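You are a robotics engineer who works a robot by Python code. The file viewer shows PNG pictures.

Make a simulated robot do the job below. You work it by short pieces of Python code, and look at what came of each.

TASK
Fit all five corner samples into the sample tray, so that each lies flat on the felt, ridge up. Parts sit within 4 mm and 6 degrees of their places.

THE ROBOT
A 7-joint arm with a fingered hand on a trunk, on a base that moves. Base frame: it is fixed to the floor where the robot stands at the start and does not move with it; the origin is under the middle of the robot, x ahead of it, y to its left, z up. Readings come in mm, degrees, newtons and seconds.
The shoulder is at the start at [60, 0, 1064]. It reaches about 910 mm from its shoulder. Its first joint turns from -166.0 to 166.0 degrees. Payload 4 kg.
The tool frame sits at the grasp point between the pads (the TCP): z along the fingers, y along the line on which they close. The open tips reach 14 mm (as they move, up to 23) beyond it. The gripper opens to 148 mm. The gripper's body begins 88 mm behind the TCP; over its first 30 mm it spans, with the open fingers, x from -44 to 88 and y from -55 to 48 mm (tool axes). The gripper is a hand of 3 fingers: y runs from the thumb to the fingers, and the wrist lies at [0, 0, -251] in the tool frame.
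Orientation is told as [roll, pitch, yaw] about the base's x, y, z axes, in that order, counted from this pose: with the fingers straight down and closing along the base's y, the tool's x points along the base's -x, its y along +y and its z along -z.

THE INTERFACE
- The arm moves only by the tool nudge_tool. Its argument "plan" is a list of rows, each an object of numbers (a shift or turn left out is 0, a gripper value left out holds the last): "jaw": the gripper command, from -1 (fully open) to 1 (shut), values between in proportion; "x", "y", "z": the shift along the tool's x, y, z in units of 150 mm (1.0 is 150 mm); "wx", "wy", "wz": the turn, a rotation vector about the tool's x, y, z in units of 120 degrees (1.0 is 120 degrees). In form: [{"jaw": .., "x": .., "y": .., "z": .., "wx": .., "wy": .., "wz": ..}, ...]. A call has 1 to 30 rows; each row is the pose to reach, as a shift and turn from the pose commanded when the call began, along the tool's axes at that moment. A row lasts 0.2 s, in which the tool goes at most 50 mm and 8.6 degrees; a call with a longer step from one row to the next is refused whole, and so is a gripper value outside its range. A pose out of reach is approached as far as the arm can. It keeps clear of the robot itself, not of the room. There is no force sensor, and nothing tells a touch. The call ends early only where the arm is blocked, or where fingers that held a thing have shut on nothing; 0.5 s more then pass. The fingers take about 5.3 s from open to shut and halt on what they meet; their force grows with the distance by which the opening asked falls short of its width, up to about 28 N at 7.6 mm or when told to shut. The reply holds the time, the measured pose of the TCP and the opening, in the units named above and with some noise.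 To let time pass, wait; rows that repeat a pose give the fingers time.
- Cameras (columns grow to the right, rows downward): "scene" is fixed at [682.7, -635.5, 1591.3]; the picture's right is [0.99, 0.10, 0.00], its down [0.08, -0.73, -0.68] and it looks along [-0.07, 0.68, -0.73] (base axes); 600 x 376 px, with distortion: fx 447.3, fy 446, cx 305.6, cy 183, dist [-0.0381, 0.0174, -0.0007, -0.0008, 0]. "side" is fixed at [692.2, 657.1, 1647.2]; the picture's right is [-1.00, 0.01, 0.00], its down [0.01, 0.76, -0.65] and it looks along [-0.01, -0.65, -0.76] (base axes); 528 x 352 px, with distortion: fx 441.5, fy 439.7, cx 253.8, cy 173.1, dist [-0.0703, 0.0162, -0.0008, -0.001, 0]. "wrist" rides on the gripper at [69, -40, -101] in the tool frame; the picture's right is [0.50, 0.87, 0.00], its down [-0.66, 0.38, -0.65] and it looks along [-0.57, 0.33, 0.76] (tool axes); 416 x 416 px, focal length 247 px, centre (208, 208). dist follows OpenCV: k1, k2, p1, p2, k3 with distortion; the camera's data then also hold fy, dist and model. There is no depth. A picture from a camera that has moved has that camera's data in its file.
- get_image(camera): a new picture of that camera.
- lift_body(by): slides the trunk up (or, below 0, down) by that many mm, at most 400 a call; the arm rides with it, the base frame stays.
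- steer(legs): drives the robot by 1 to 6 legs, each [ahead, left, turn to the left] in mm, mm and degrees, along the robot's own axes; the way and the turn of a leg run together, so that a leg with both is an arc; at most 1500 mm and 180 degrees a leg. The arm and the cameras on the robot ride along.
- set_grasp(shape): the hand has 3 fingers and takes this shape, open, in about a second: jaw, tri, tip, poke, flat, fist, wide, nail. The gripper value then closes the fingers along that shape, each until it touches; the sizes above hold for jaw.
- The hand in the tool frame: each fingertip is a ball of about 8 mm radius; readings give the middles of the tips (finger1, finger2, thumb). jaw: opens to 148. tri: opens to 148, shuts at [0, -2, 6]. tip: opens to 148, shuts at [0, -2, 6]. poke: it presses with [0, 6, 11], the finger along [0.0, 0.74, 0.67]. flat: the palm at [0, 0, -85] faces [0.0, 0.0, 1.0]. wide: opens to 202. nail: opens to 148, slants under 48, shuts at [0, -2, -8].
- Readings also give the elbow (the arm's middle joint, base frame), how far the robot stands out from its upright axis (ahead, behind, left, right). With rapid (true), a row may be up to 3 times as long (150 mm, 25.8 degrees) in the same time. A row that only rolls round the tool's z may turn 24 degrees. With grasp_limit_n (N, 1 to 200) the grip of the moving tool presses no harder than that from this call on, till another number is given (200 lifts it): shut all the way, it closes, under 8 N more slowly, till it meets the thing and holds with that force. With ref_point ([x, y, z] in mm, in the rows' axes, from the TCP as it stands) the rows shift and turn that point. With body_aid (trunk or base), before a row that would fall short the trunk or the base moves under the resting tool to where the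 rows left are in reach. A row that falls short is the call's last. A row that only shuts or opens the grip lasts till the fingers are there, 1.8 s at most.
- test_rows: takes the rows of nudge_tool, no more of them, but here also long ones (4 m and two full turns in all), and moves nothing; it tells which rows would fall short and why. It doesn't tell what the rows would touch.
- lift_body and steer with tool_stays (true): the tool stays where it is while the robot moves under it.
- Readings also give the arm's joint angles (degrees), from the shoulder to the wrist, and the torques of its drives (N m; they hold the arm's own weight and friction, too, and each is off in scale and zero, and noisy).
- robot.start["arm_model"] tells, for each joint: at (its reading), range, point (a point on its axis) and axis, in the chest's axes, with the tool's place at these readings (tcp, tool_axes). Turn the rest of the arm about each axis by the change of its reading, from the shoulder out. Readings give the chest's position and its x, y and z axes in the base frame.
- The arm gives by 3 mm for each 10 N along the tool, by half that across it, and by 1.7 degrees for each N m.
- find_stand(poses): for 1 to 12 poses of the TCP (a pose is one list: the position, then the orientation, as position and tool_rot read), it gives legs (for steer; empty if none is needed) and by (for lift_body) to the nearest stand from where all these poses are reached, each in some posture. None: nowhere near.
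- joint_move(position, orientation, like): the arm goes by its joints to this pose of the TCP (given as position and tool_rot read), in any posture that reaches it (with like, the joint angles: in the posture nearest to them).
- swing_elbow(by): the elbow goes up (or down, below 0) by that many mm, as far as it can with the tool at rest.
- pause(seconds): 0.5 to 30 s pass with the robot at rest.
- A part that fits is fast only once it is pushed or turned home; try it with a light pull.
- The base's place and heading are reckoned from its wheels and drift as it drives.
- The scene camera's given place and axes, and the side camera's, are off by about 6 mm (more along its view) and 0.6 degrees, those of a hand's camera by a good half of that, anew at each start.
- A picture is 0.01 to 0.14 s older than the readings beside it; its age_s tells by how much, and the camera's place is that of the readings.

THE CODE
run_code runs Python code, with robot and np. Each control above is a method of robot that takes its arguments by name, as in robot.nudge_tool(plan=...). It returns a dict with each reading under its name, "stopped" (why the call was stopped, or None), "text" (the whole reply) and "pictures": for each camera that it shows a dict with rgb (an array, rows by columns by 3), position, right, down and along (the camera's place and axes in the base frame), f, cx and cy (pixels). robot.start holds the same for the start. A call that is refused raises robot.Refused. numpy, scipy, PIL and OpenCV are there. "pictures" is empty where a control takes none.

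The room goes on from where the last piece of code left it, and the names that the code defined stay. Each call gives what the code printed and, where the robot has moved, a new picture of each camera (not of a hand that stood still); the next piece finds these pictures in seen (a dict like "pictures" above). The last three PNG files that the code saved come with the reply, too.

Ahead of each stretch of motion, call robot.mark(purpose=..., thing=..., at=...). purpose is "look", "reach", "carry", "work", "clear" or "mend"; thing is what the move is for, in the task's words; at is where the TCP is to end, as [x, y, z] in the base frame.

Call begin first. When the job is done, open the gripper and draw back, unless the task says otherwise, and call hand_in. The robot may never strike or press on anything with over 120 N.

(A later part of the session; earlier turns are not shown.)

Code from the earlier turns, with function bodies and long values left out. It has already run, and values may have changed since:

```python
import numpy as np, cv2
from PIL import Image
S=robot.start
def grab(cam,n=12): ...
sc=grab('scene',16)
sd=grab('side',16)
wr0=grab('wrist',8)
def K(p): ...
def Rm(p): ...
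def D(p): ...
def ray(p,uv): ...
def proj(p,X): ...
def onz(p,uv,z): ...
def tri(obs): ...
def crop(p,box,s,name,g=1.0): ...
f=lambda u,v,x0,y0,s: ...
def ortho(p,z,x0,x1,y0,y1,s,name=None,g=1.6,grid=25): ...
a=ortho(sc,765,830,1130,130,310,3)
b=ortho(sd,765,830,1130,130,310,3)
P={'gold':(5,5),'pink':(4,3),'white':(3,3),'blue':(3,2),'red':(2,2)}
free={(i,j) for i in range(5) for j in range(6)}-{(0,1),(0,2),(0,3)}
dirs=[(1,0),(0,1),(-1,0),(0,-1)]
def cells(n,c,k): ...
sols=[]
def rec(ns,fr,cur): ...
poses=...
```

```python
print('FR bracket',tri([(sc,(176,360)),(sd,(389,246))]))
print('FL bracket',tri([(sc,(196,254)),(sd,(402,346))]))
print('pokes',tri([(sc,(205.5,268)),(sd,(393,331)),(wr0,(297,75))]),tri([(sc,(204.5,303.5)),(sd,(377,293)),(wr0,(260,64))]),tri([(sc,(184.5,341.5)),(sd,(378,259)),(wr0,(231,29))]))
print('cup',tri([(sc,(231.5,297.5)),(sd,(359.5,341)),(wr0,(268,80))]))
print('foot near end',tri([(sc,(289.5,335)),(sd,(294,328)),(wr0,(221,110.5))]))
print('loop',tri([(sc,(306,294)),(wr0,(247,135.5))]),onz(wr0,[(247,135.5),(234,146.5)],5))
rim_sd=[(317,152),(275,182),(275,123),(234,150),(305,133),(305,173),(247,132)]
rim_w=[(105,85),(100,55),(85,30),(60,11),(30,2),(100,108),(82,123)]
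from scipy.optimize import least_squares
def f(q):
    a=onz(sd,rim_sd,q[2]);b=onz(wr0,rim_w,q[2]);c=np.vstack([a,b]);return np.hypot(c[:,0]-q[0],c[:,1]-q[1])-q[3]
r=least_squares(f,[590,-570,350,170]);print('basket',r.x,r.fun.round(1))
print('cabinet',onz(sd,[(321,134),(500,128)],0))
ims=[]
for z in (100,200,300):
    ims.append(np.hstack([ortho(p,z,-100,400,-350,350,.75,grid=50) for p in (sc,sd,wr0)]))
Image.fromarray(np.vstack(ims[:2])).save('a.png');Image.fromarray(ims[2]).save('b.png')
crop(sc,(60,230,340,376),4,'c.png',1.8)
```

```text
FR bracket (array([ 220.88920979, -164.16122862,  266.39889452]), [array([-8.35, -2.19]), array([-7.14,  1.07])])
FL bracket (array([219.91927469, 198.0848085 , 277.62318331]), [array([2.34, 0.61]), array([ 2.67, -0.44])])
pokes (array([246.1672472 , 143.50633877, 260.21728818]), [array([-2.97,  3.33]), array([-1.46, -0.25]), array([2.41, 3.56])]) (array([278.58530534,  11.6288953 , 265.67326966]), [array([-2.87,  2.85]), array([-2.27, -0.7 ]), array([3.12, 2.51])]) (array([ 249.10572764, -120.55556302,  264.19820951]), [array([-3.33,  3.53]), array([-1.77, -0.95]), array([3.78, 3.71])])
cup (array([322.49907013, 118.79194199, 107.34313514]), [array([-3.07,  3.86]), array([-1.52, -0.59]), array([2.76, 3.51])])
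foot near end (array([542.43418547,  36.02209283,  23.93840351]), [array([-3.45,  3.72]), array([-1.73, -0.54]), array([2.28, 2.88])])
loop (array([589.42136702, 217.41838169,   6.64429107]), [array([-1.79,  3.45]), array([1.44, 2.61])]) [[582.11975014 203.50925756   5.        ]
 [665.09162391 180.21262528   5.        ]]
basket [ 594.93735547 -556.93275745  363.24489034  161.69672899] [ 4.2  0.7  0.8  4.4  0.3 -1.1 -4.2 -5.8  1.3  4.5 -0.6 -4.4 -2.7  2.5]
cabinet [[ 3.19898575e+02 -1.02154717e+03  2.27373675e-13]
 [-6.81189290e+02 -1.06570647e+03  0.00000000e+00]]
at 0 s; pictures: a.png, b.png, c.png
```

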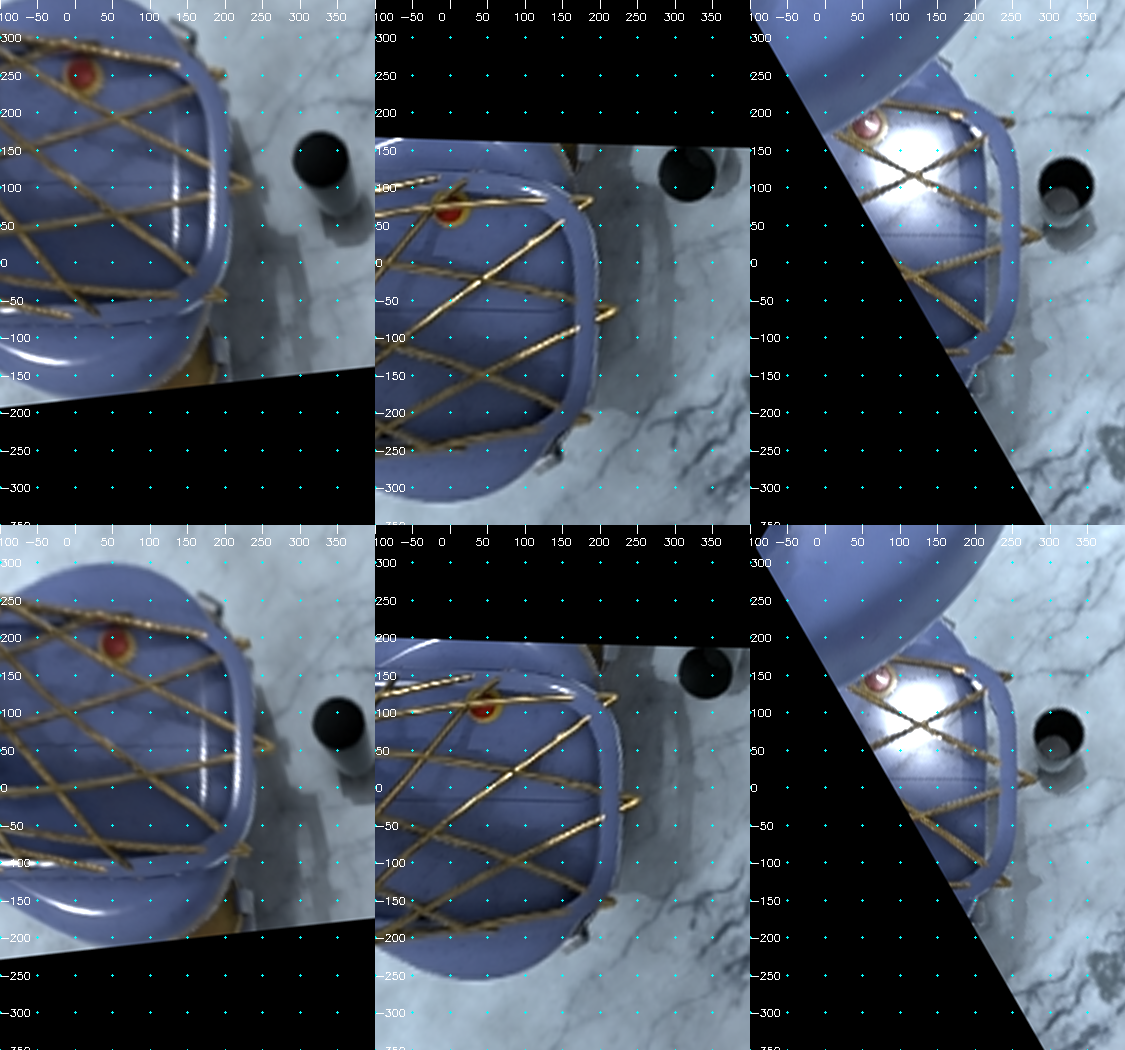

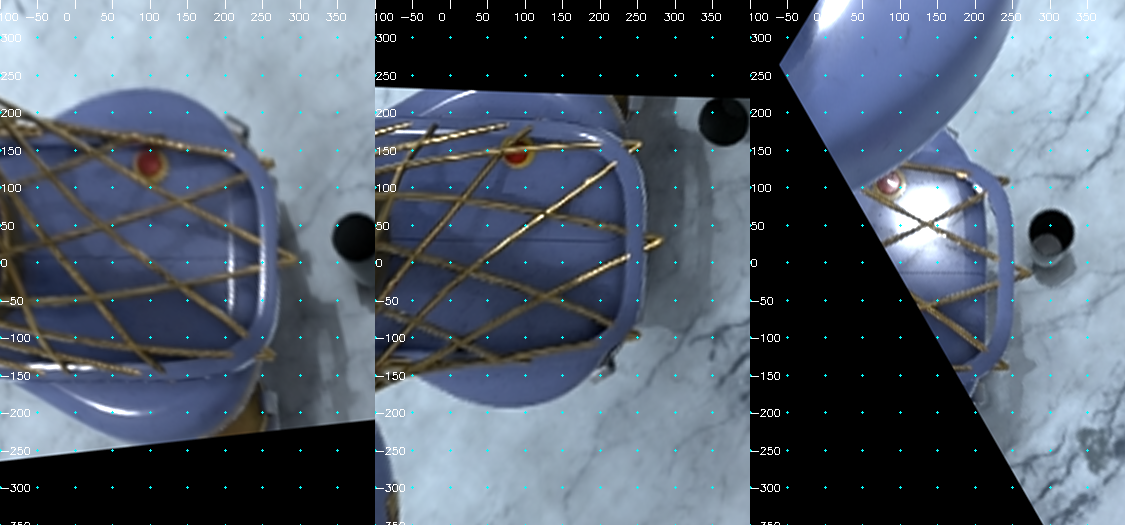

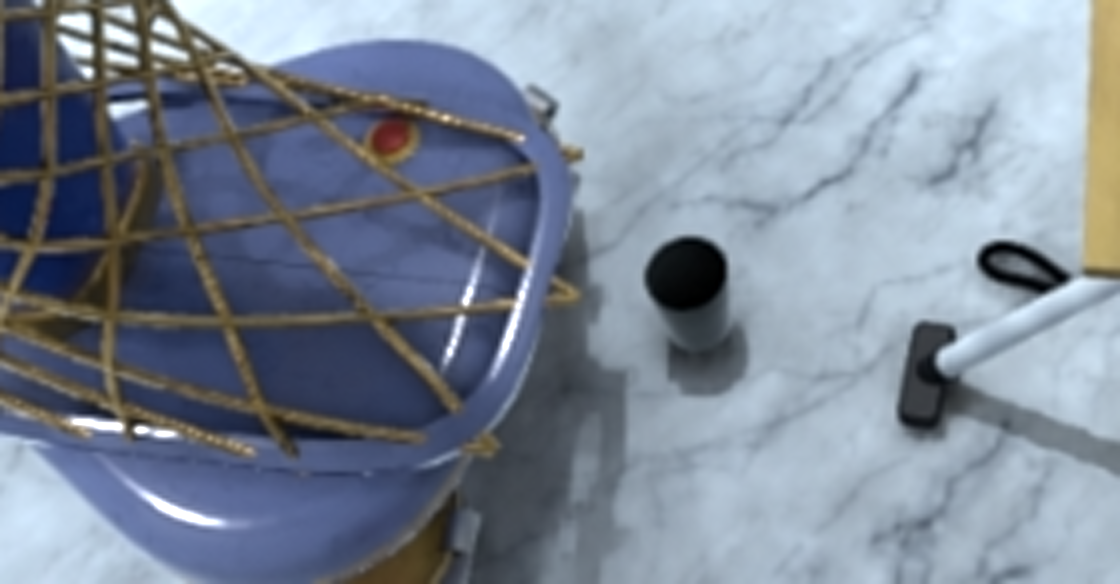

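```python
from scipy.spatial.transform import Rotation as Rot
AM=S['arm_model']; R0=np.diag([-1.,1,-1])
def Rtool(rpy): return Rot.from_euler('xyz',rpy,degrees=True).as_matrix()@R0
def fk(q):
    T=np.eye(4);pts=[]
    for i in range(7):
        p=np.array(AM['point'][i]);a=np.array(AM['axis'][i]);a=a/np.linalg.norm(a)
        pts.append((T@np.r_[p,1])[:3])
        R=Rot.from_rotvec(a*np.radians(q[i]-AM['at'][i])).as_matrix();M=np.eye(4);M[:3,:3]=R;M[:3,3]=p-R@p;T=T@M
    return (T@np.r_[AM['tcp'],1])[:3],T[:3,:3]@np.array(AM['tool_axes']).T,pts
for e in (2,10,20,30,40,50):
    q=list(AM['at']);q[3]=e;print(e,np.linalg.norm(fk(q)[2][5]-fk(q)[2][1]))
for ps in ([[1036,-85,795,0,0,0]],[[987,190,780,0,0,0]],[[850,0,780,0,0,0]],[[900,100,780,0,0,0]],[[950,0,780,0,0,0]],[[1000,-200,780,0,0,0]],[[1036,-85,795,0,0,0],[987,190,780,0,0,0]]):
    print(ps,robot.find_stand(poses=ps)['text'].replace('\n',' '))
def row_to(p0,Rc,p,R,jaw=None):
    d=Rc.T@(np.array(p,float)-p0)/150; w=np.degrees(Rot.from_matrix(Rc.T@R).as_rotvec())/120
    r=dict(x=float(d[0]),y=float(d[1]),z=float(d[2]),wx=float(w[0]),wy=float(w[1]),wz=float(w[2]))
    if jaw is not None: r['jaw']=float(jaw)
    return r
p0=np.array(S['position'])
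for x in (680,690,700,710,720):
    print(x,robot.test_rows(plan=[row_to(p0,R0,[x,0,790],R0)])['text'])
```

```text
2 661.1891502302965
10 663.8645875116295
20 662.6624442194255
30 656.4190475123035
40 645.1819715526192
50 629.036847716354
[[1036, -85, 795, 0, 0, 0]] legs: [[675.0, 375.0, 0.0], [0.0, 0.0, -15.0]] by: 0.0
[[987, 190, 780, 0, 0, 0]] legs: [[525.0, 375.0, 0.0]] by: 0.0
[[850, 0, 780, 0, 0, 0]] legs: [[300.0, -225.0, 0.0]] by: 0.0
[[900, 100, 780, 0, 0, 0]] legs: [[450.0, 450.0, 0.0]] by: 0.0
[[950, 0, 780, 0, 0, 0]] legs: [[525.0, 375.0, 0.0]] by: 0.0
[[1000, -200, 780, 0, 0, 0]] legs: [[675.0, 375.0, 0.0], [0.0, 0.0, -15.0]] by: 0.0
[[1036, -85, 795, 0, 0, 0], [987, 190, 780, 0, 0, 0]] legs: [[675.0, 375.0, 0.0]] by: 0.0
680 every row is in reach
fingertips at the last pose, as now bent (base frame): [[610.0, 41.0, 784.0], [752.0, 41.0, 784.0], [681.0, -82.0, 784.0]]
690 every row is in reach
fingertips at the last pose, as now bent (base frame): [[620.0, 41.0, 784.0], [762.0, 41.0, 784.0], [691.0, -82.0, 784.0]]
700 every row is in reach
fingertips at the last pose, as now bent (base frame): [[630.0, 41.0, 784.0], [772.0, 41.0, 784.0], [701.0, -82.0, 784.0]]
710 every row is in reach
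fingertips at the last pose, as now bent (base frame): [[640.0, 41.0, 784.0], [782.0, 41.0, 784.0], [711.0, -82.0, 784.0]]
720 every row is in reach
fingertips at the last pose, as now bent (base frame): [[650.0, 41.0, 784.0], [792.0, 41.0, 784.0], [721.0, -82.0, 784.0]]
at 0 s; pictures: scene, wrist, side
```

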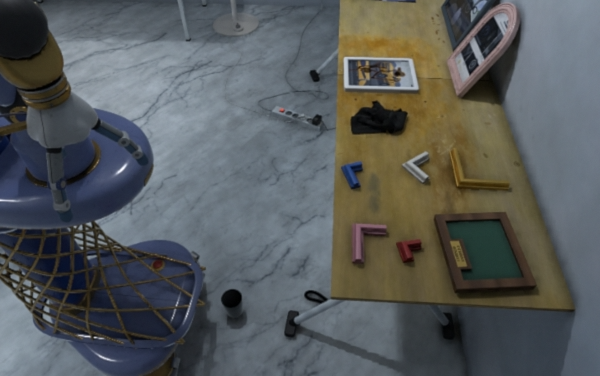

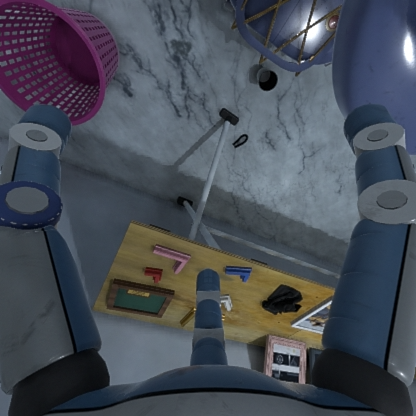

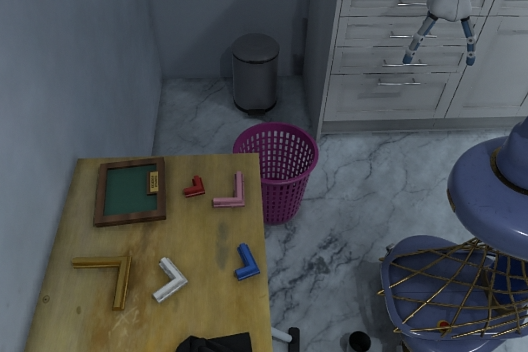

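```python
poly=np.array([(262,0),(258,130),(238,185),(235,240),(150,252),(60,250),(-60,250),(-200,252),(-260,240),(-285,130),(-285,-130),(-260,-240),(-200,-252),(60,-250),(150,-252),(235,-240),(238,-185),(258,-130)],np.float32)
obs=[('cup',325,120,37),('foot',542,52,24),('foot',542,115,24),('leg',700,90,14),('basket',595,-557,152),('loop',600,212,25)]
def clear(b):
    c,s=np.cos(np.radians(b[2])),np.sin(np.radians(b[2]));o=[]
    for n,x,y,r in obs:
        dx,dy=x-b[0],y-b[1];o.append(-cv2.pointPolygonTest(poly,(float(c*dx+s*dy),float(-s*dx+c*dy)),True)-r)
    return np.array(o)
tg=np.array([(985,168),(1046,29),(1038,-100)])
def reach(b):
    sh=np.array(b[:2])+60*np.array([np.cos(np.radians(b[2])),np.sin(np.radians(b[2]))]);return np.linalg.norm(tg-sh,axis=1)
for m in (15,25,35):
  for h in range(-60,100,15):
    best=None
    for x in range(200,520,5):
        for y in range(-350,-100,5):
            b=(x,y,h);r=reach(b).max()
            if (best is None or r<best[0]) and clear(b).min()>m: best=(r,b)
    if best and best[0]<720: print(m,best[1],reach(best[1]).round(),clear(best[1]).round())
```

```text
15 (315, -200, 15) [706. 706. 670.] [ 19.  20.  42. 182.  16. 144.]
15 (335, -225, 30) [700. 696. 658.] [ 16.  36.  83. 200.  15. 188.]
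at 0 s; pictures: none, as the robot has not moved
```

```python
crop(sc,(0,180,220,376),5,'a.png',2.2);crop(sd,(370,110,528,352),4,'b.png',2.2)
ims=[np.hstack([ortho(p,z,-400,330,-350,350,.75,grid=50,g=2) for p in (sc,sd)]) for z in (150,260)]
Image.fromarray(np.vstack(ims)).save('c.png')
```

```text
at 0 s; pictures: a.png, b.png, c.png
```

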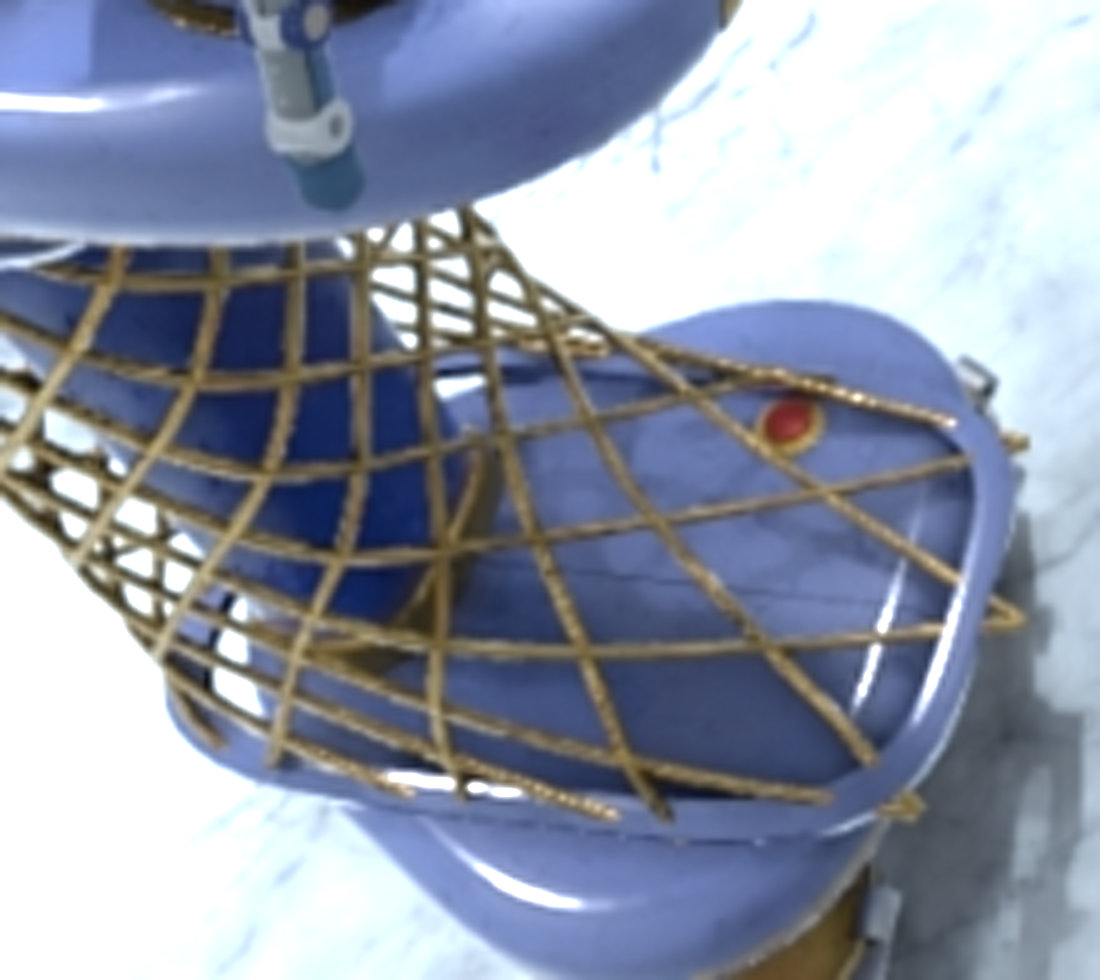

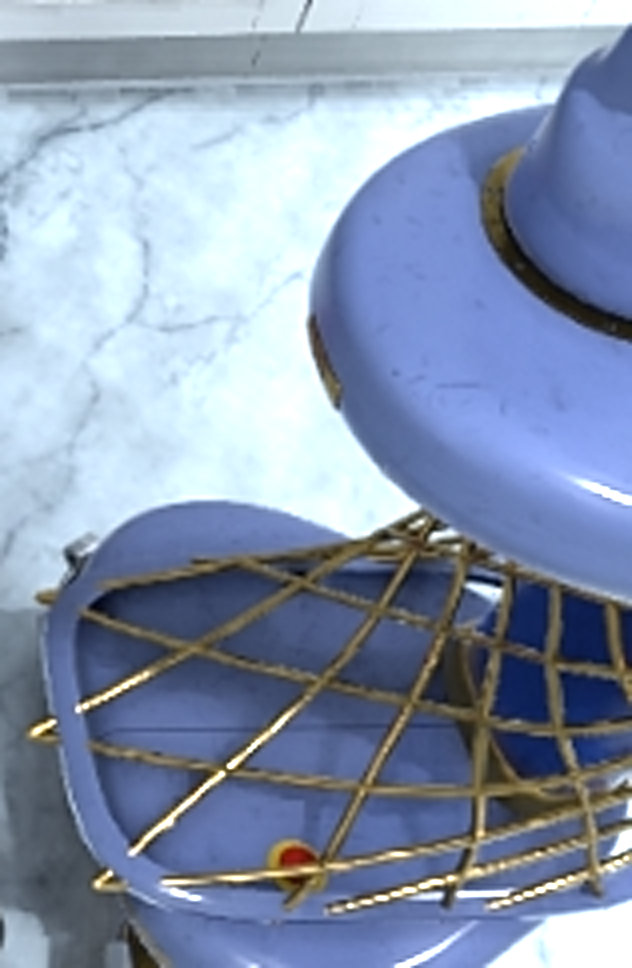

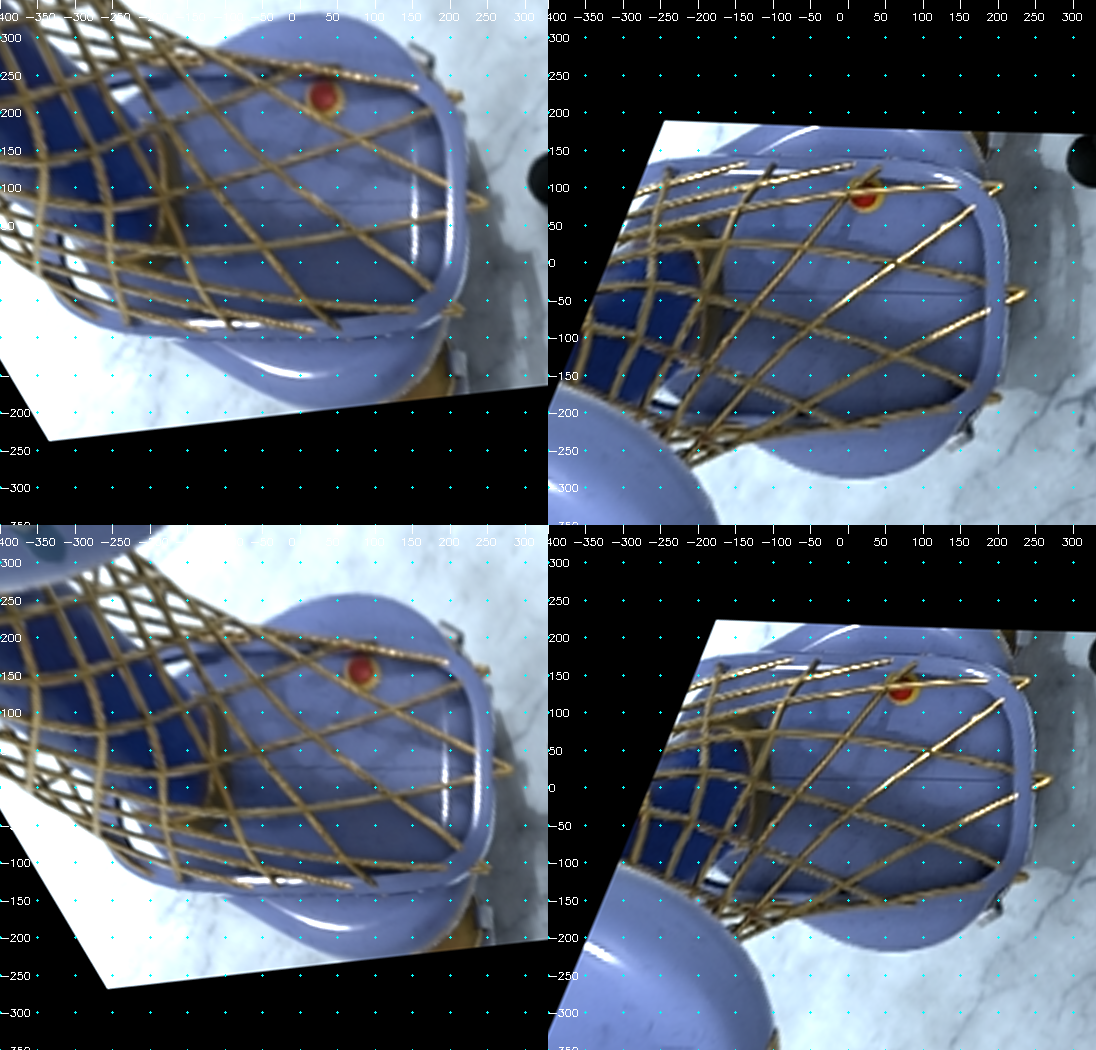

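```python
print('emblem',tri([(sc,(149,175)),(sd,(451.5,200))]))
def ony(p,uv,y):
    d=ray(p,uv); t=(y-p['position'][1])/d[:,1]; return p['position']+d*t[:,None]
print('feet',onz(wr0,[(228,117),(184,202)],25).round())
print('bar/legs',ony(wr0,[(208,231),(198,224),(193,238),(216,247)],75).round())
print('glove',tri([(sc,(350.5,121)),(wr0,(283,285))]))
print('table edge', onz(sc,[(331,297),(334,180),(337,80)],755).round(),onz(sd,[(259,153),(265,250),(271,350)],755).round())
crop(sc,(330,40,440,150),8,'a.png',2.2);crop(wr0,(250,270,350,345),9,'b.png',2.2)
Image.fromarray(np.hstack([ortho(p,850,-150,300,-300,300,.85,grid=50,g=1.6) for p in (sc,sd,wr0)])).save('c.png')
poses=[[1046,29,795,0,0,0],[1038,-100,795,0,0,0],[985,168,780,0,0,0],[705,165,780,0,0,0],[735,0,780,0,0,0],[1046,29,860,0,0,0]]
print(robot.find_stand(poses=poses)['text'])
```

```text
emblem (array([233.70542932,  53.22963142, 835.32004488]), [array([-2.76, -1.16]), array([-2.97,  0.92])])
feet [[ 545.   64.   25.]
 [1115.  114.   25.]]
bar/legs [[756.  75. 588.]
 [836.  75. 482.]
 [875.  75. 527.]
 [707.  75. 696.]]
glove (array([708.32856888, 343.10672245, 766.70951533]), [array([-0.46,  8.93]), array([5.35, 6.7 ])])
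table edge [[ 688. -179.  755.]
 [ 675.  155.  755.]
 [ 658.  603.  755.]] [[ 671. -178.  755.]
 [ 662.  131.  755.]
 [ 655.  362.  755.]]
legs: [[675.0, 450.0, 0.0]]
by: 0.0
at 0 s; pictures: scene, wrist, side, a.png, b.png, c.png
```

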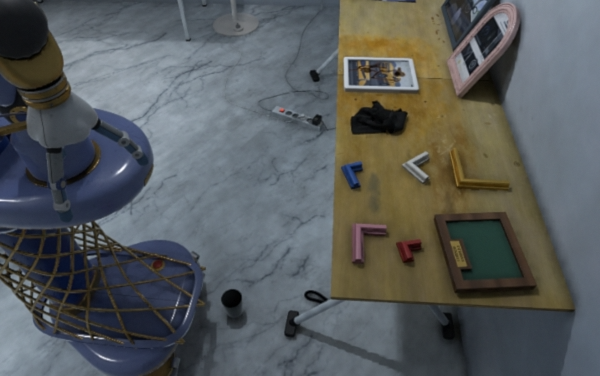

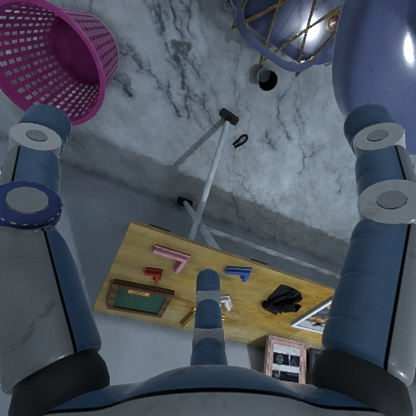

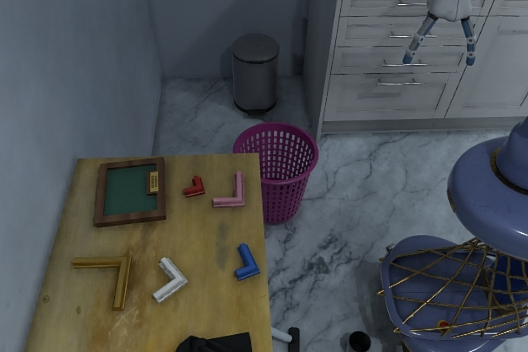

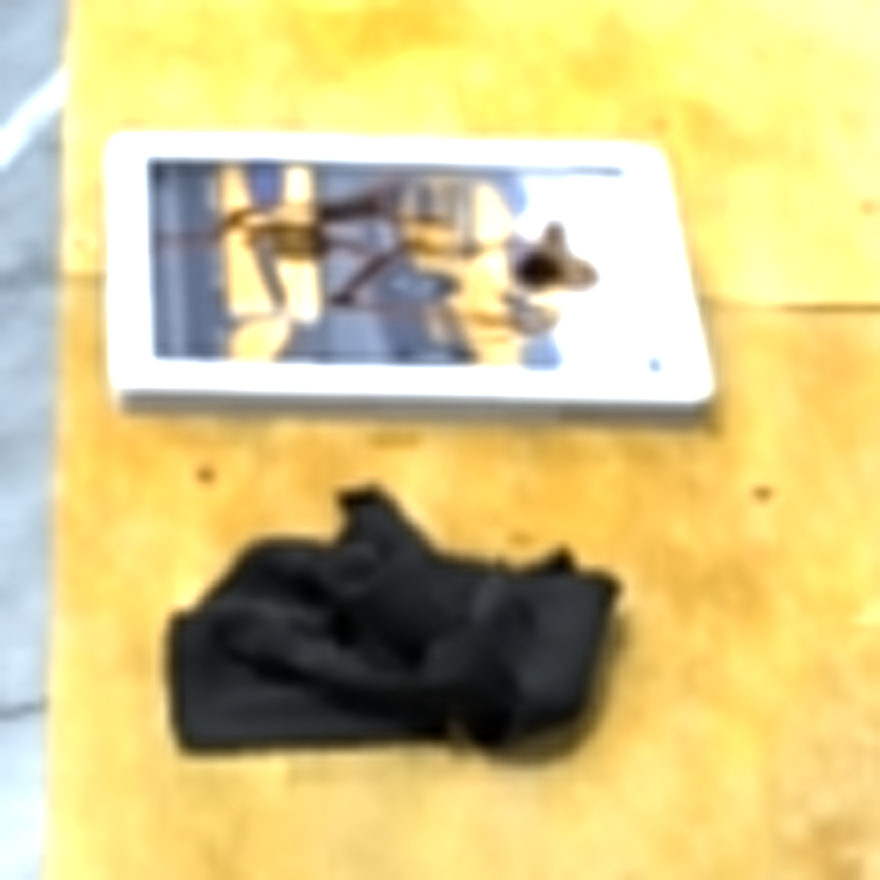

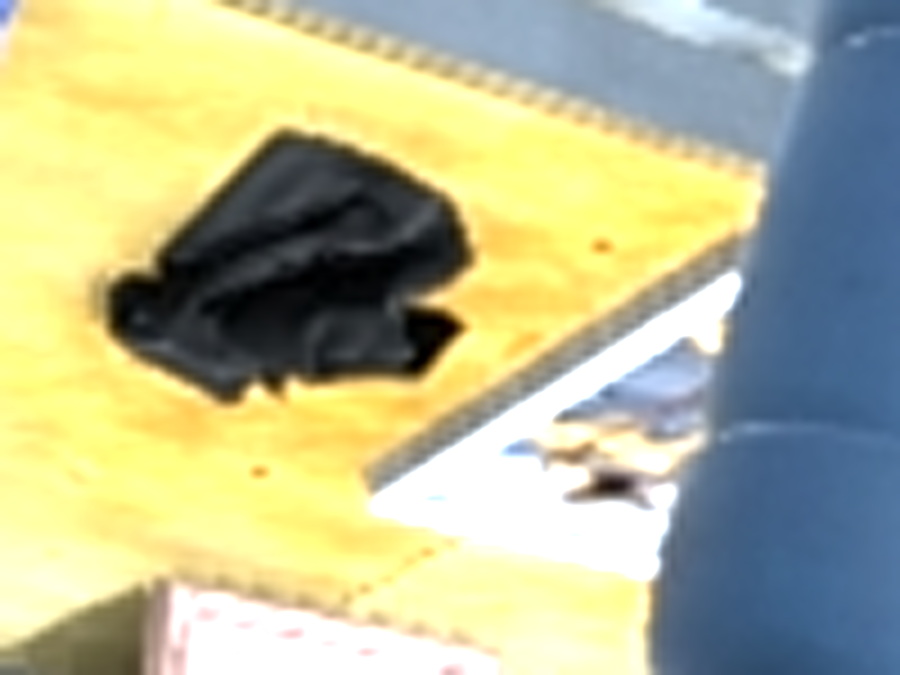

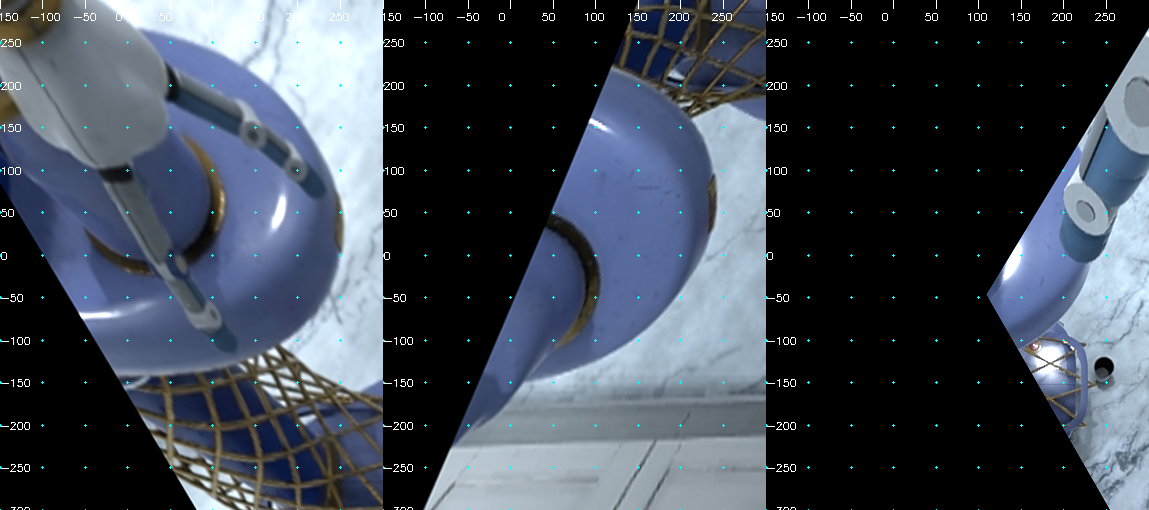

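```python
robot.mark(purpose="reach",thing="corner samples and sample tray",at=[932,228,1173])
r=robot.lift_body(by=85);print(r['text'])
r=robot.steer(legs=[[5,492,0],[605,0,0],[40,-67,0]]);print(r['text'])
```

```text
t: 1.6
position: [281.9, -196.9, 1171.3]
tool_rot: [0.0, 0.1, 0.0]
opening: 148.0
shape: jaw
fingertips: [[71.6, 40.6, 5.8], [-70.4, 40.8, 5.4], [-0.1, -82.1, 5.8]]
joint angles: [-17.5, -16.7, -48.6, 117.7, -13.0, 74.0, -116.2]
joint torques: [0.64, -1.21, 2.19, -5.82, -0.09, 0.09, 0.01]
elbow: [-1.9, -48.7, 1477.9]
trunk travel left (down, up): [-584.0, 6.0]
robot x, y, heading: [1.1, 1.7, -0.2]
stands out: [365.0, 285.0, 329.0, 288.0]
chest position: [0.8, -0.3, 1148.6]
chest axes: [[1.0, 0.0, 0.0001], [0.0, 1.0, 0.0], [-0.0001, 0.0, 1.0]]
t: 10.4
position: [960.6, 229.7, 1171.9]
tool_rot: [0.0, 0.1, -0.2]
opening: 148.0
shape: jaw
fingertips: [[71.6, 40.6, 5.8], [-70.4, 40.8, 5.4], [-0.1, -82.1, 5.8]]
joint angles: [-17.5, -16.7, -48.5, 117.6, -12.9, 74.0, -116.1]
joint torques: [0.48, -0.48, 1.47, -5.68, 0.07, 0.04, -0.07]
elbow: [676.7, 380.4, 1480.6]
trunk travel left (down, up): [-584.0, 6.0]
robot x, y, heading: [681.8, 427.9, -0.2]
stands out: [365.0, 342.0, 328.0, 290.0]
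chest position: [678.6, 427.3, 1148.8]
chest axes: [[1.0, -0.0036, -0.0002], [0.0036, 1.0, 0.0005], [0.0002, -0.0005, 1.0]]
at 10 s; pictures: scene, wrist, side
```

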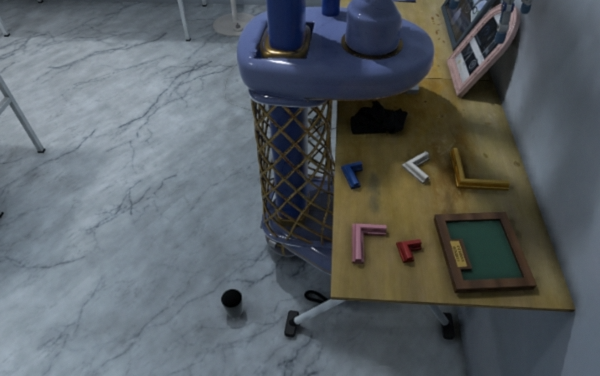

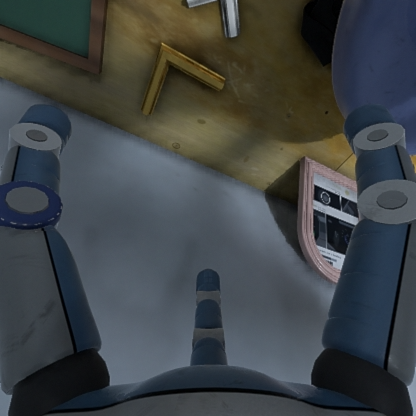

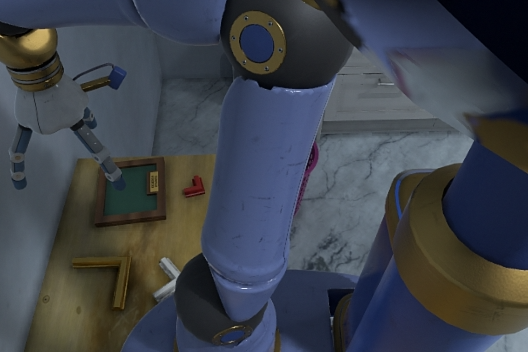

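```python
def grab(cam,n=8):
    acc=[];ps=[];Rs=[]
    for i in range(n):
        p=robot.get_image(camera=cam)['pictures'][cam]; acc.append(p['rgb'].astype(float)); ps.append(p['position']); Rs.append(Rm(p))
    q=dict(p); q['rgbf']=np.mean(acc,0); q['rgb']=np.clip(q['rgbf']+.5,0,255).astype(np.uint8)
    q['position']=np.mean(ps,0); q['psd']=np.std(ps,0)
    U,_,Vt=np.linalg.svd(np.mean(Rs,0));q['right'],q['down'],q['along']=U@Vt
    q['rsd']=np.degrees(np.std(Rs,0).max())
    return q
w1=grab('wrist',12);print(w1['position'],w1['psd'],w1['rsd'],Rm(w1))
sc1=grab('scene',12); sd1=grab('side',12)
crop(w1,(0,0,260,130),4,'a.png',2.2)
ortho(w1,765,830,1130,-100,310,2.5,'b.png',2.2);
crop(sd1,(0,20,150,200),6,'c.png',1.8)
```

```text
[ 892.1  190.3 1273.7] [2.27373675e-13 2.84217094e-14 2.27373675e-13] 1.2722218725854067e-14 [[-0.49684589  0.86783673  0.00189126]
 [ 0.6578487   0.37520232  0.65303775]
 [ 0.56602054  0.32570329 -0.75732299]]
at 10 s; pictures: a.png, b.png, c.png
```

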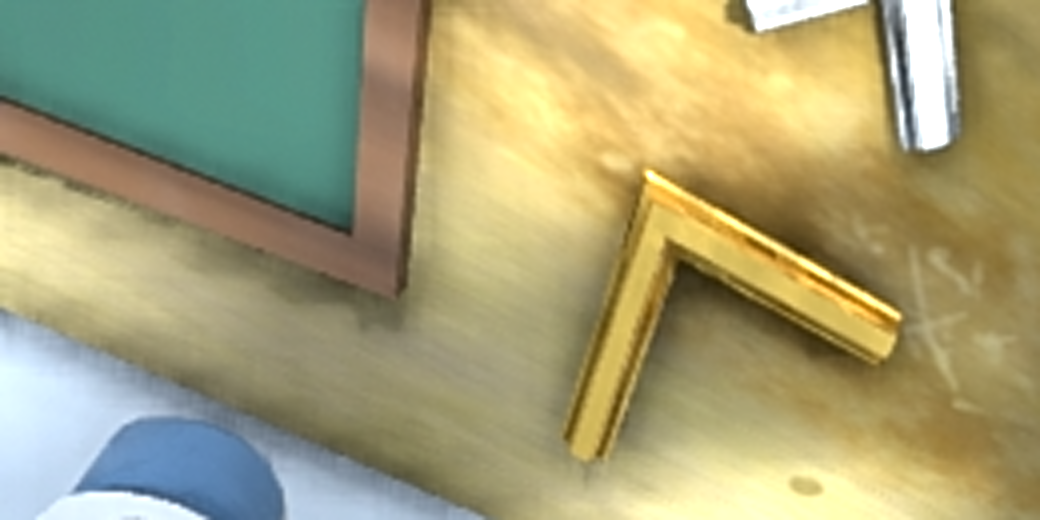

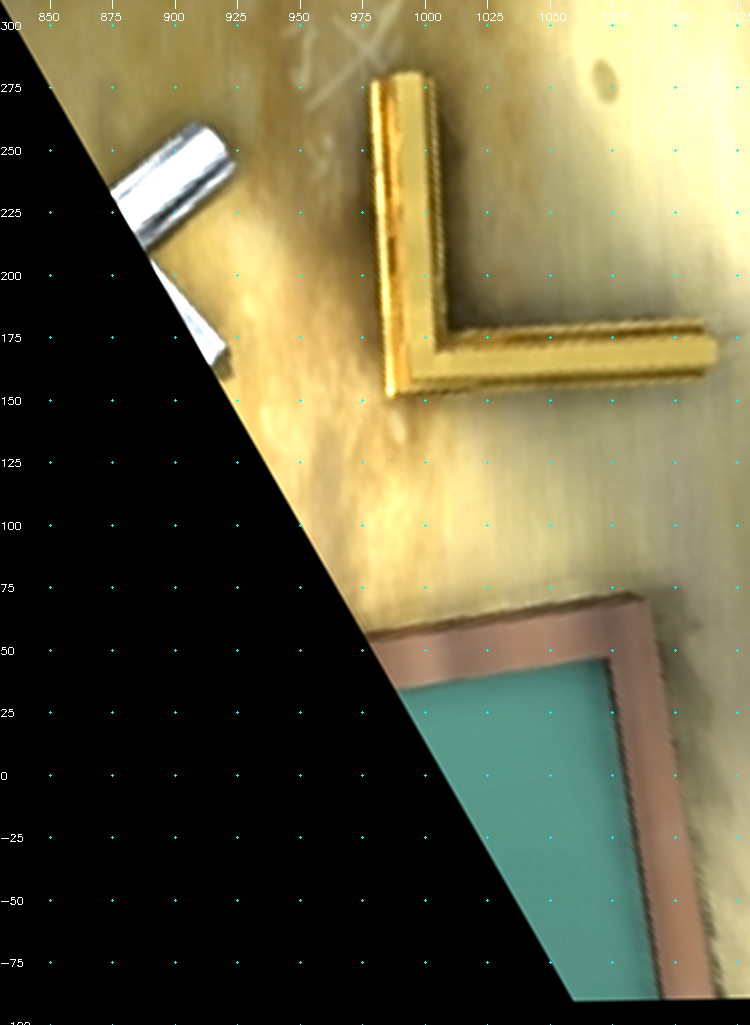

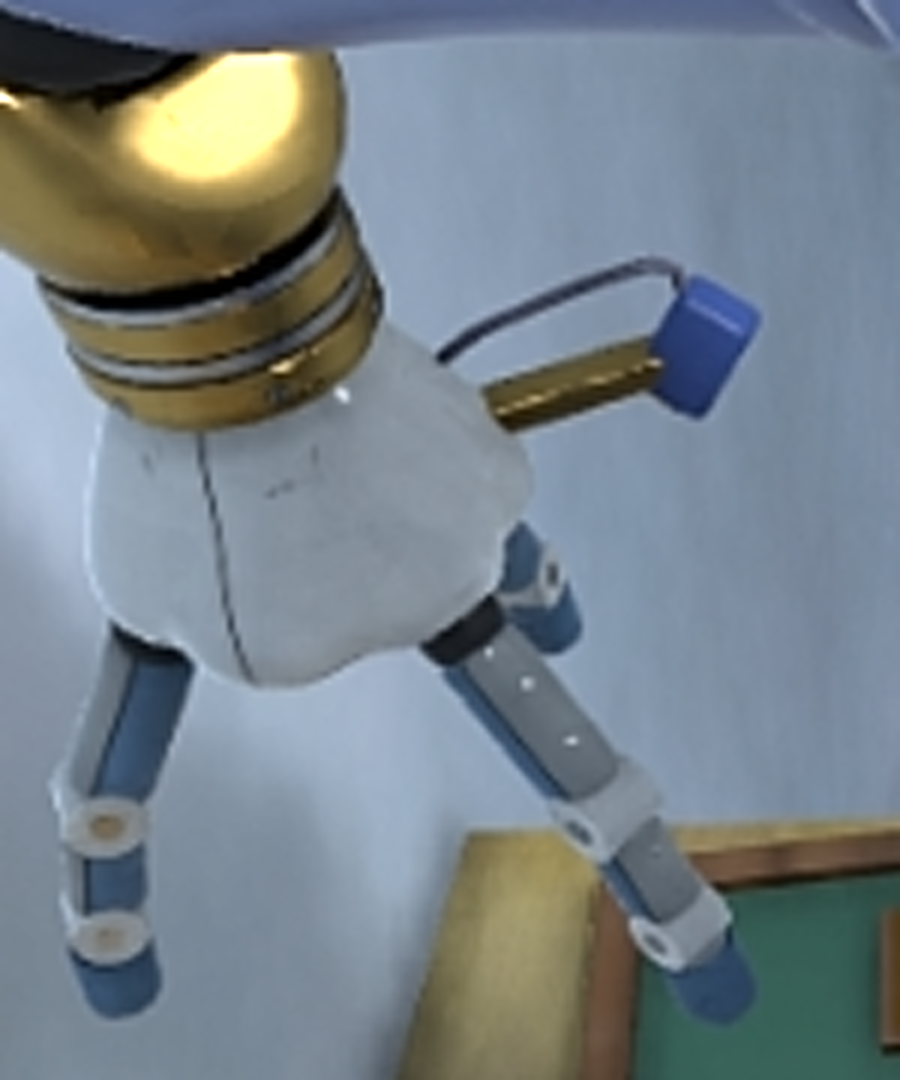

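```python
class St: pass
st=St(); st.p=np.array([960.7,229.9,1172.2]); st.R=Rtool([0,0.03,-0.2]); st.yaw=-0.2; st.jaw=-1; st.last=r; st.log=[]
def jaw_of(op): return float(np.clip(1-2*op/148,-1,1))
def mkpath(pts,yaw,tilt=(0,0),vmax=40,wmax=8.0,nmin=2,yawspan=(0,1),rad=25):
    # smooth path through pts (rounded corners), eased at both ends
    Pp=[st.p]+[np.array(p,float) for p in pts]; dense=[Pp[0]]
    for i in range(1,len(Pp)):
        if i<len(Pp)-1:
            a,b,c=Pp[i-1],Pp[i],Pp[i+1];la,lc=np.linalg.norm(b-a),np.linalg.norm(c-b)
            A=b+(a-b)*min(rad/la,.5);C=b+(c-b)*min(rad/lc,.5)
            s=dense[-1];dense+=[s+(A-s)*t for t in np.linspace(0,1,60)[1:]]
            dense+=[(1-t)**2*A+2*t*(1-t)*b+t*t*C for t in np.linspace(0,1,30)[1:]]
        else:
            s=dense[-1];dense+=[s+(Pp[i]-s)*t for t in np.linspace(0,1,60)[1:]]
    dense=np.array(dense);L=np.r_[0,np.cumsum(np.linalg.norm(np.diff(dense,axis=0),axis=1)+1e-6)];u=L/L[-1]
    w=np.clip((u-yawspan[0])/(yawspan[1]-yawspan[0]),0,1)
    cost=np.r_[0,np.cumsum(np.maximum(np.diff(L)/vmax,np.abs(np.diff(w)*(yaw-st.yaw))/wmax))]
    n=nmin
    while True:
        k=np.arange(n)+.5;v=np.minimum(1,np.minimum(k,n-k)/2.0)
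        if v.sum()>=cost[-1]:break
        n+=1
    cs=np.cumsum(v)/v.sum()*cost[-1]
    T0=Rot.from_matrix(st.R@Rtool([0,0,st.yaw]).T).as_rotvec();T1=np.radians([tilt[0],tilt[1],0]);out=[]
    for c in cs:
        p=np.array([np.interp(c,cost,dense[:,j]) for j in range(3)]);ww=np.interp(c,cost,w);y=st.yaw+ww*(yaw-st.yaw)
        out.append((p,Rot.from_rotvec(T0+(T1-T0)*ww).as_matrix()@Rtool([0,0,y]),y))
    return out
def go(pts,yaw=None,op=None,opfrom=0,test=False,kw={},**k):
    yaw=st.yaw if yaw is None else yaw
    path=mkpath(pts,yaw,**k);j0=st.jaw
    js=[j0 if (op is None or i<opfrom) else jaw_of(op) for i in range(len(path))]
    if test:
        idx=np.unique(np.linspace(0,len(path)-1,min(30,len(path))).round().astype(int))
        t=robot.test_rows(plan=[row_to(st.p,st.R,path[i][0],path[i][1]) for i in idx])['text'];print(len(path),t);return t.startswith('every row is in reach')
    for a in range(0,len(path),30):
        ch=path[a:a+30]
        r=robot.nudge_tool(plan=[row_to(st.p,st.R,p,R,j) for (p,R,y),j in zip(ch,js[a:a+30])],**kw)
        st.p,st.R,st.yaw=ch[-1];st.jaw=js[a:a+30][-1];st.last=r
        if r['stopped']: print('STOPPED',r['stopped']);break
    rep(r);return r
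def rep(r):
    st.log.append((st.p.copy(),st.R.copy(),{k:v for k,v in r.items() if k!='pictures'}))
    print('t',r['t'],'pos',r['position'],'err',(np.array(r['position'])-st.p).round(1),'rot',r['tool_rot'],'rerr',np.degrees(Rot.from_matrix(Rtool(r['tool_rot'])@st.R.T).as_rotvec()).round(2),'open',r['opening'],'\n tips',r['fingertips'],'\n q',r['joint angles'],'tau',r['joint torques'],'chest',r['chest position'],r['stopped'])
for ps in ([(855,110,1030,-90),(738,-42,850,-209),(738,-42,782,-209),(985,-5,850,-292),(985,-5,790,-292)],):
    rows=[];
    print(robot.test_rows(plan=[row_to(st.p,st.R,p[:3],Rtool([0,0,p[3]])) for p in ps])['text'])
if go([(860,108,1028)],-92,test=True):
    robot.mark(purpose="reach",thing="pink corner sample",at=[736,-42,780])
    r=go([(860,108,1028)],-92,op=110)
    w2=grab('wrist',10);w2['r']=st.log[-1];sc2=grab('scene',6)
    crop(w2,(0,0,416,416),3,'a.png',1.8)
```

```text
would fall short: row 2, 3, 4 (row 2: joint 7 at its end (1 is at the shoulder); short by 101.0 mm and 93.0 degrees; another posture of the arm reaches the last pose; with body_aid the robot looks for a place from which the rows are in reach)
fingertips at the last pose, as now bent (base frame): [[921.0, -55.0, 784.0], [974.0, 76.0, 784.0], [1061.0, -36.0, 784.0]]
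14 every row is in reach
fingertips at the last pose, as now bent (base frame): [[904.0, 178.0, 1022.0], [899.0, 36.0, 1022.0], [778.0, 111.0, 1022.0]]
t 13.7 pos [859.9, 108.0, 1027.5] err [-0.1  0.  -0.5] rot [0.2, 0.0, -92.3] rerr [-0.01 -0.2  -0.3 ] open 106.5 
 tips [[54.1, 30.5, 7.1], [-54.4, 31.5, 6.4], [-0.2, -63.8, 6.4]] 
 q [12.2, 16.4, -63.7, 125.9, 20.1, 48.4, -86.6] tau [0.89, -6.31, -1.98, -4.81, 0.03, 0.14, -0.04] chest [679.4, 427.9, 1148.8] None
at 14 s; pictures: scene, wrist, side, a.png
```

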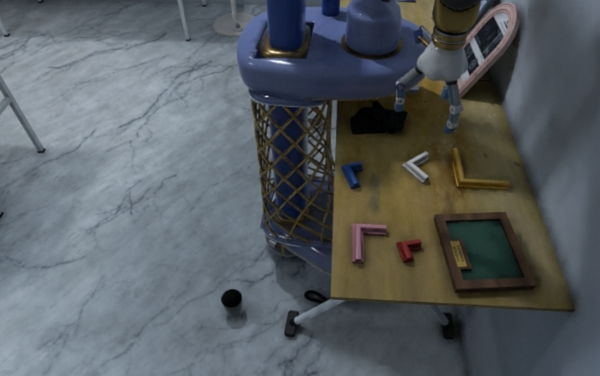

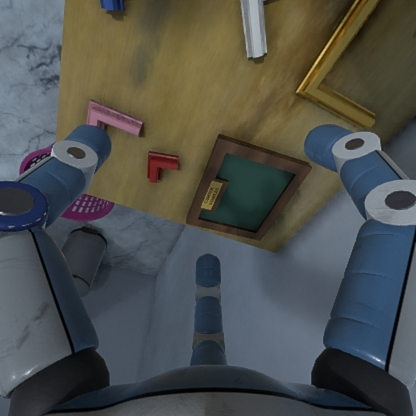

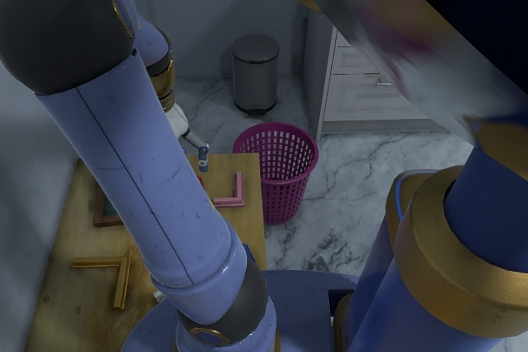

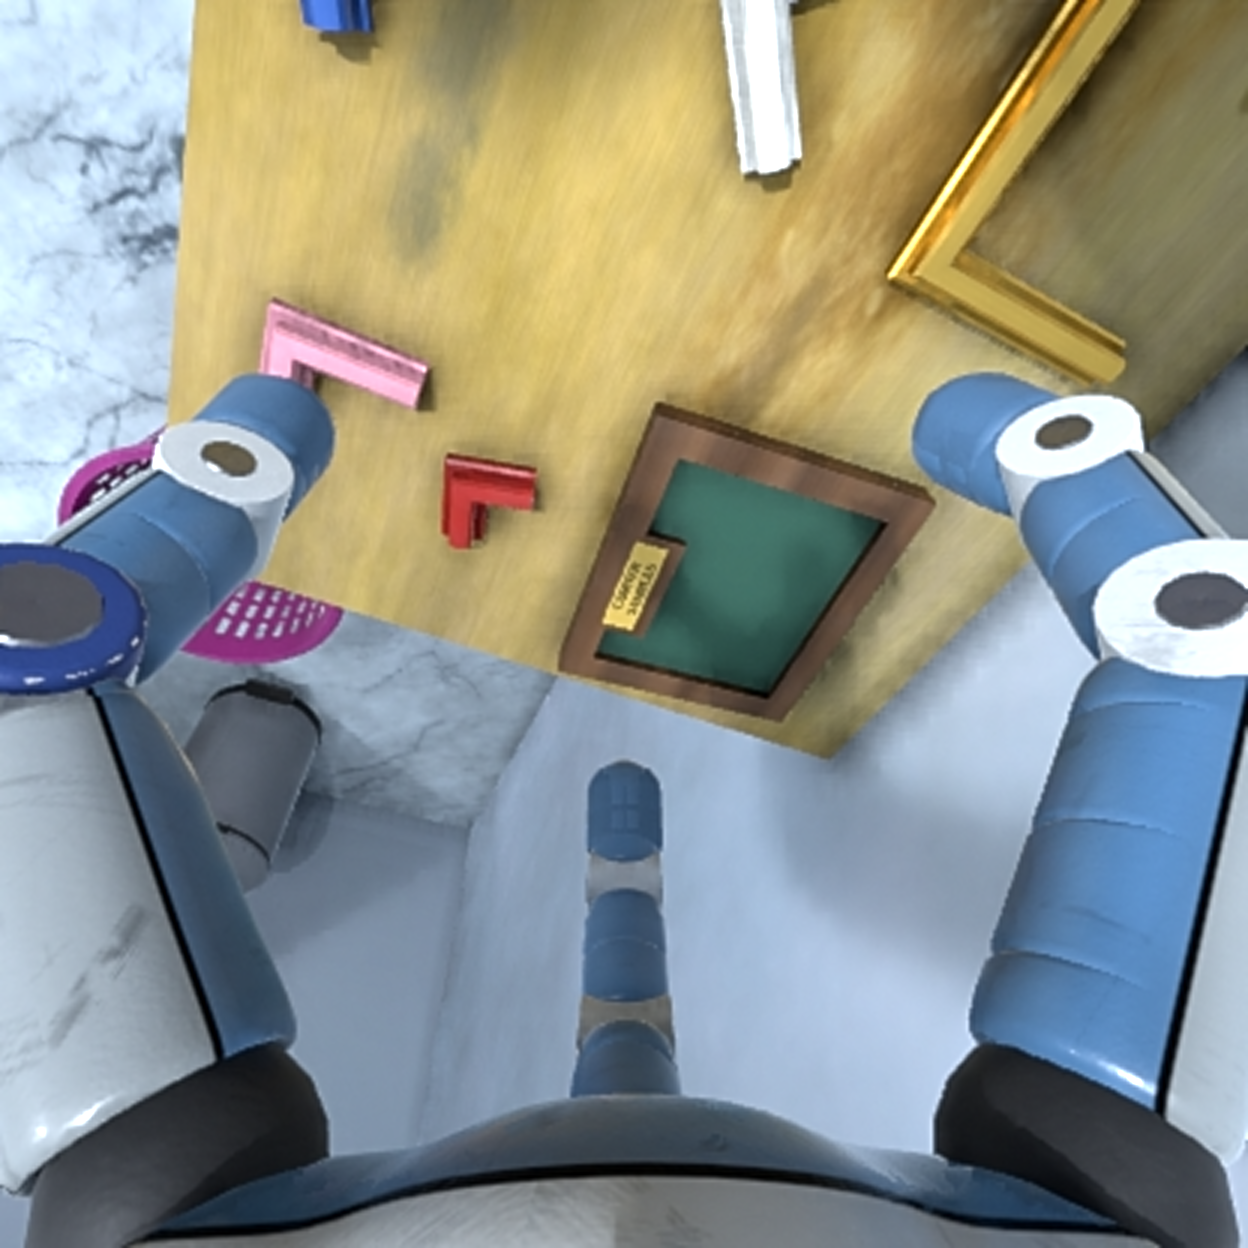

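```python
for w,p,R in((wr0,np.array([282.4,-196.9,1088.4]),R0),(w1,np.array([960.7,229.9,1172.2]),Rtool([0,.03,-.2])),(w2,st.p,st.R),(seen['wrist'],st.p,st.R),(w2,np.array(r['position']),Rtool(r['tool_rot']))):
    print((R.T@(w['position']-p)).round(2),(Rm(w)@R).round(4).tolist())
crop(w2,(175,125,325,250),8,'a.png',2.0);crop(w2,(80,90,190,190),10,'b.png',1.5);crop(w2,(230,0,390,135),7,'c.png',1.4)
```

```text
[  68.5  -40.1 -100.4] [[0.4978, 0.8673, -0.0015], [-0.657, 0.3759, -0.6535], [-0.5662, 0.3263, 0.7569]]
[  68.51  -39.84 -101.46] [[0.4999, 0.8661, -0.0016], [-0.6562, 0.3775, -0.6534], [-0.5653, 0.3277, 0.757]]
[  67.71  -41.09 -100.1 ] [[0.4969, 0.8678, -0.0027], [-0.6566, 0.3739, -0.655], [-0.5674, 0.3273, 0.7556]]
[  67.71  -41.09 -100.1 ] [[0.4969, 0.8678, -0.0027], [-0.6566, 0.3739, -0.655], [-0.5674, 0.3273, 0.7556]]
[  67.5   -40.99 -100.74] [[0.5014, 0.8652, 0.0003], [-0.6546, 0.3796, -0.6537], [-0.5657, 0.3276, 0.7568]]
at 14 s; pictures: a.png, b.png, c.png
```

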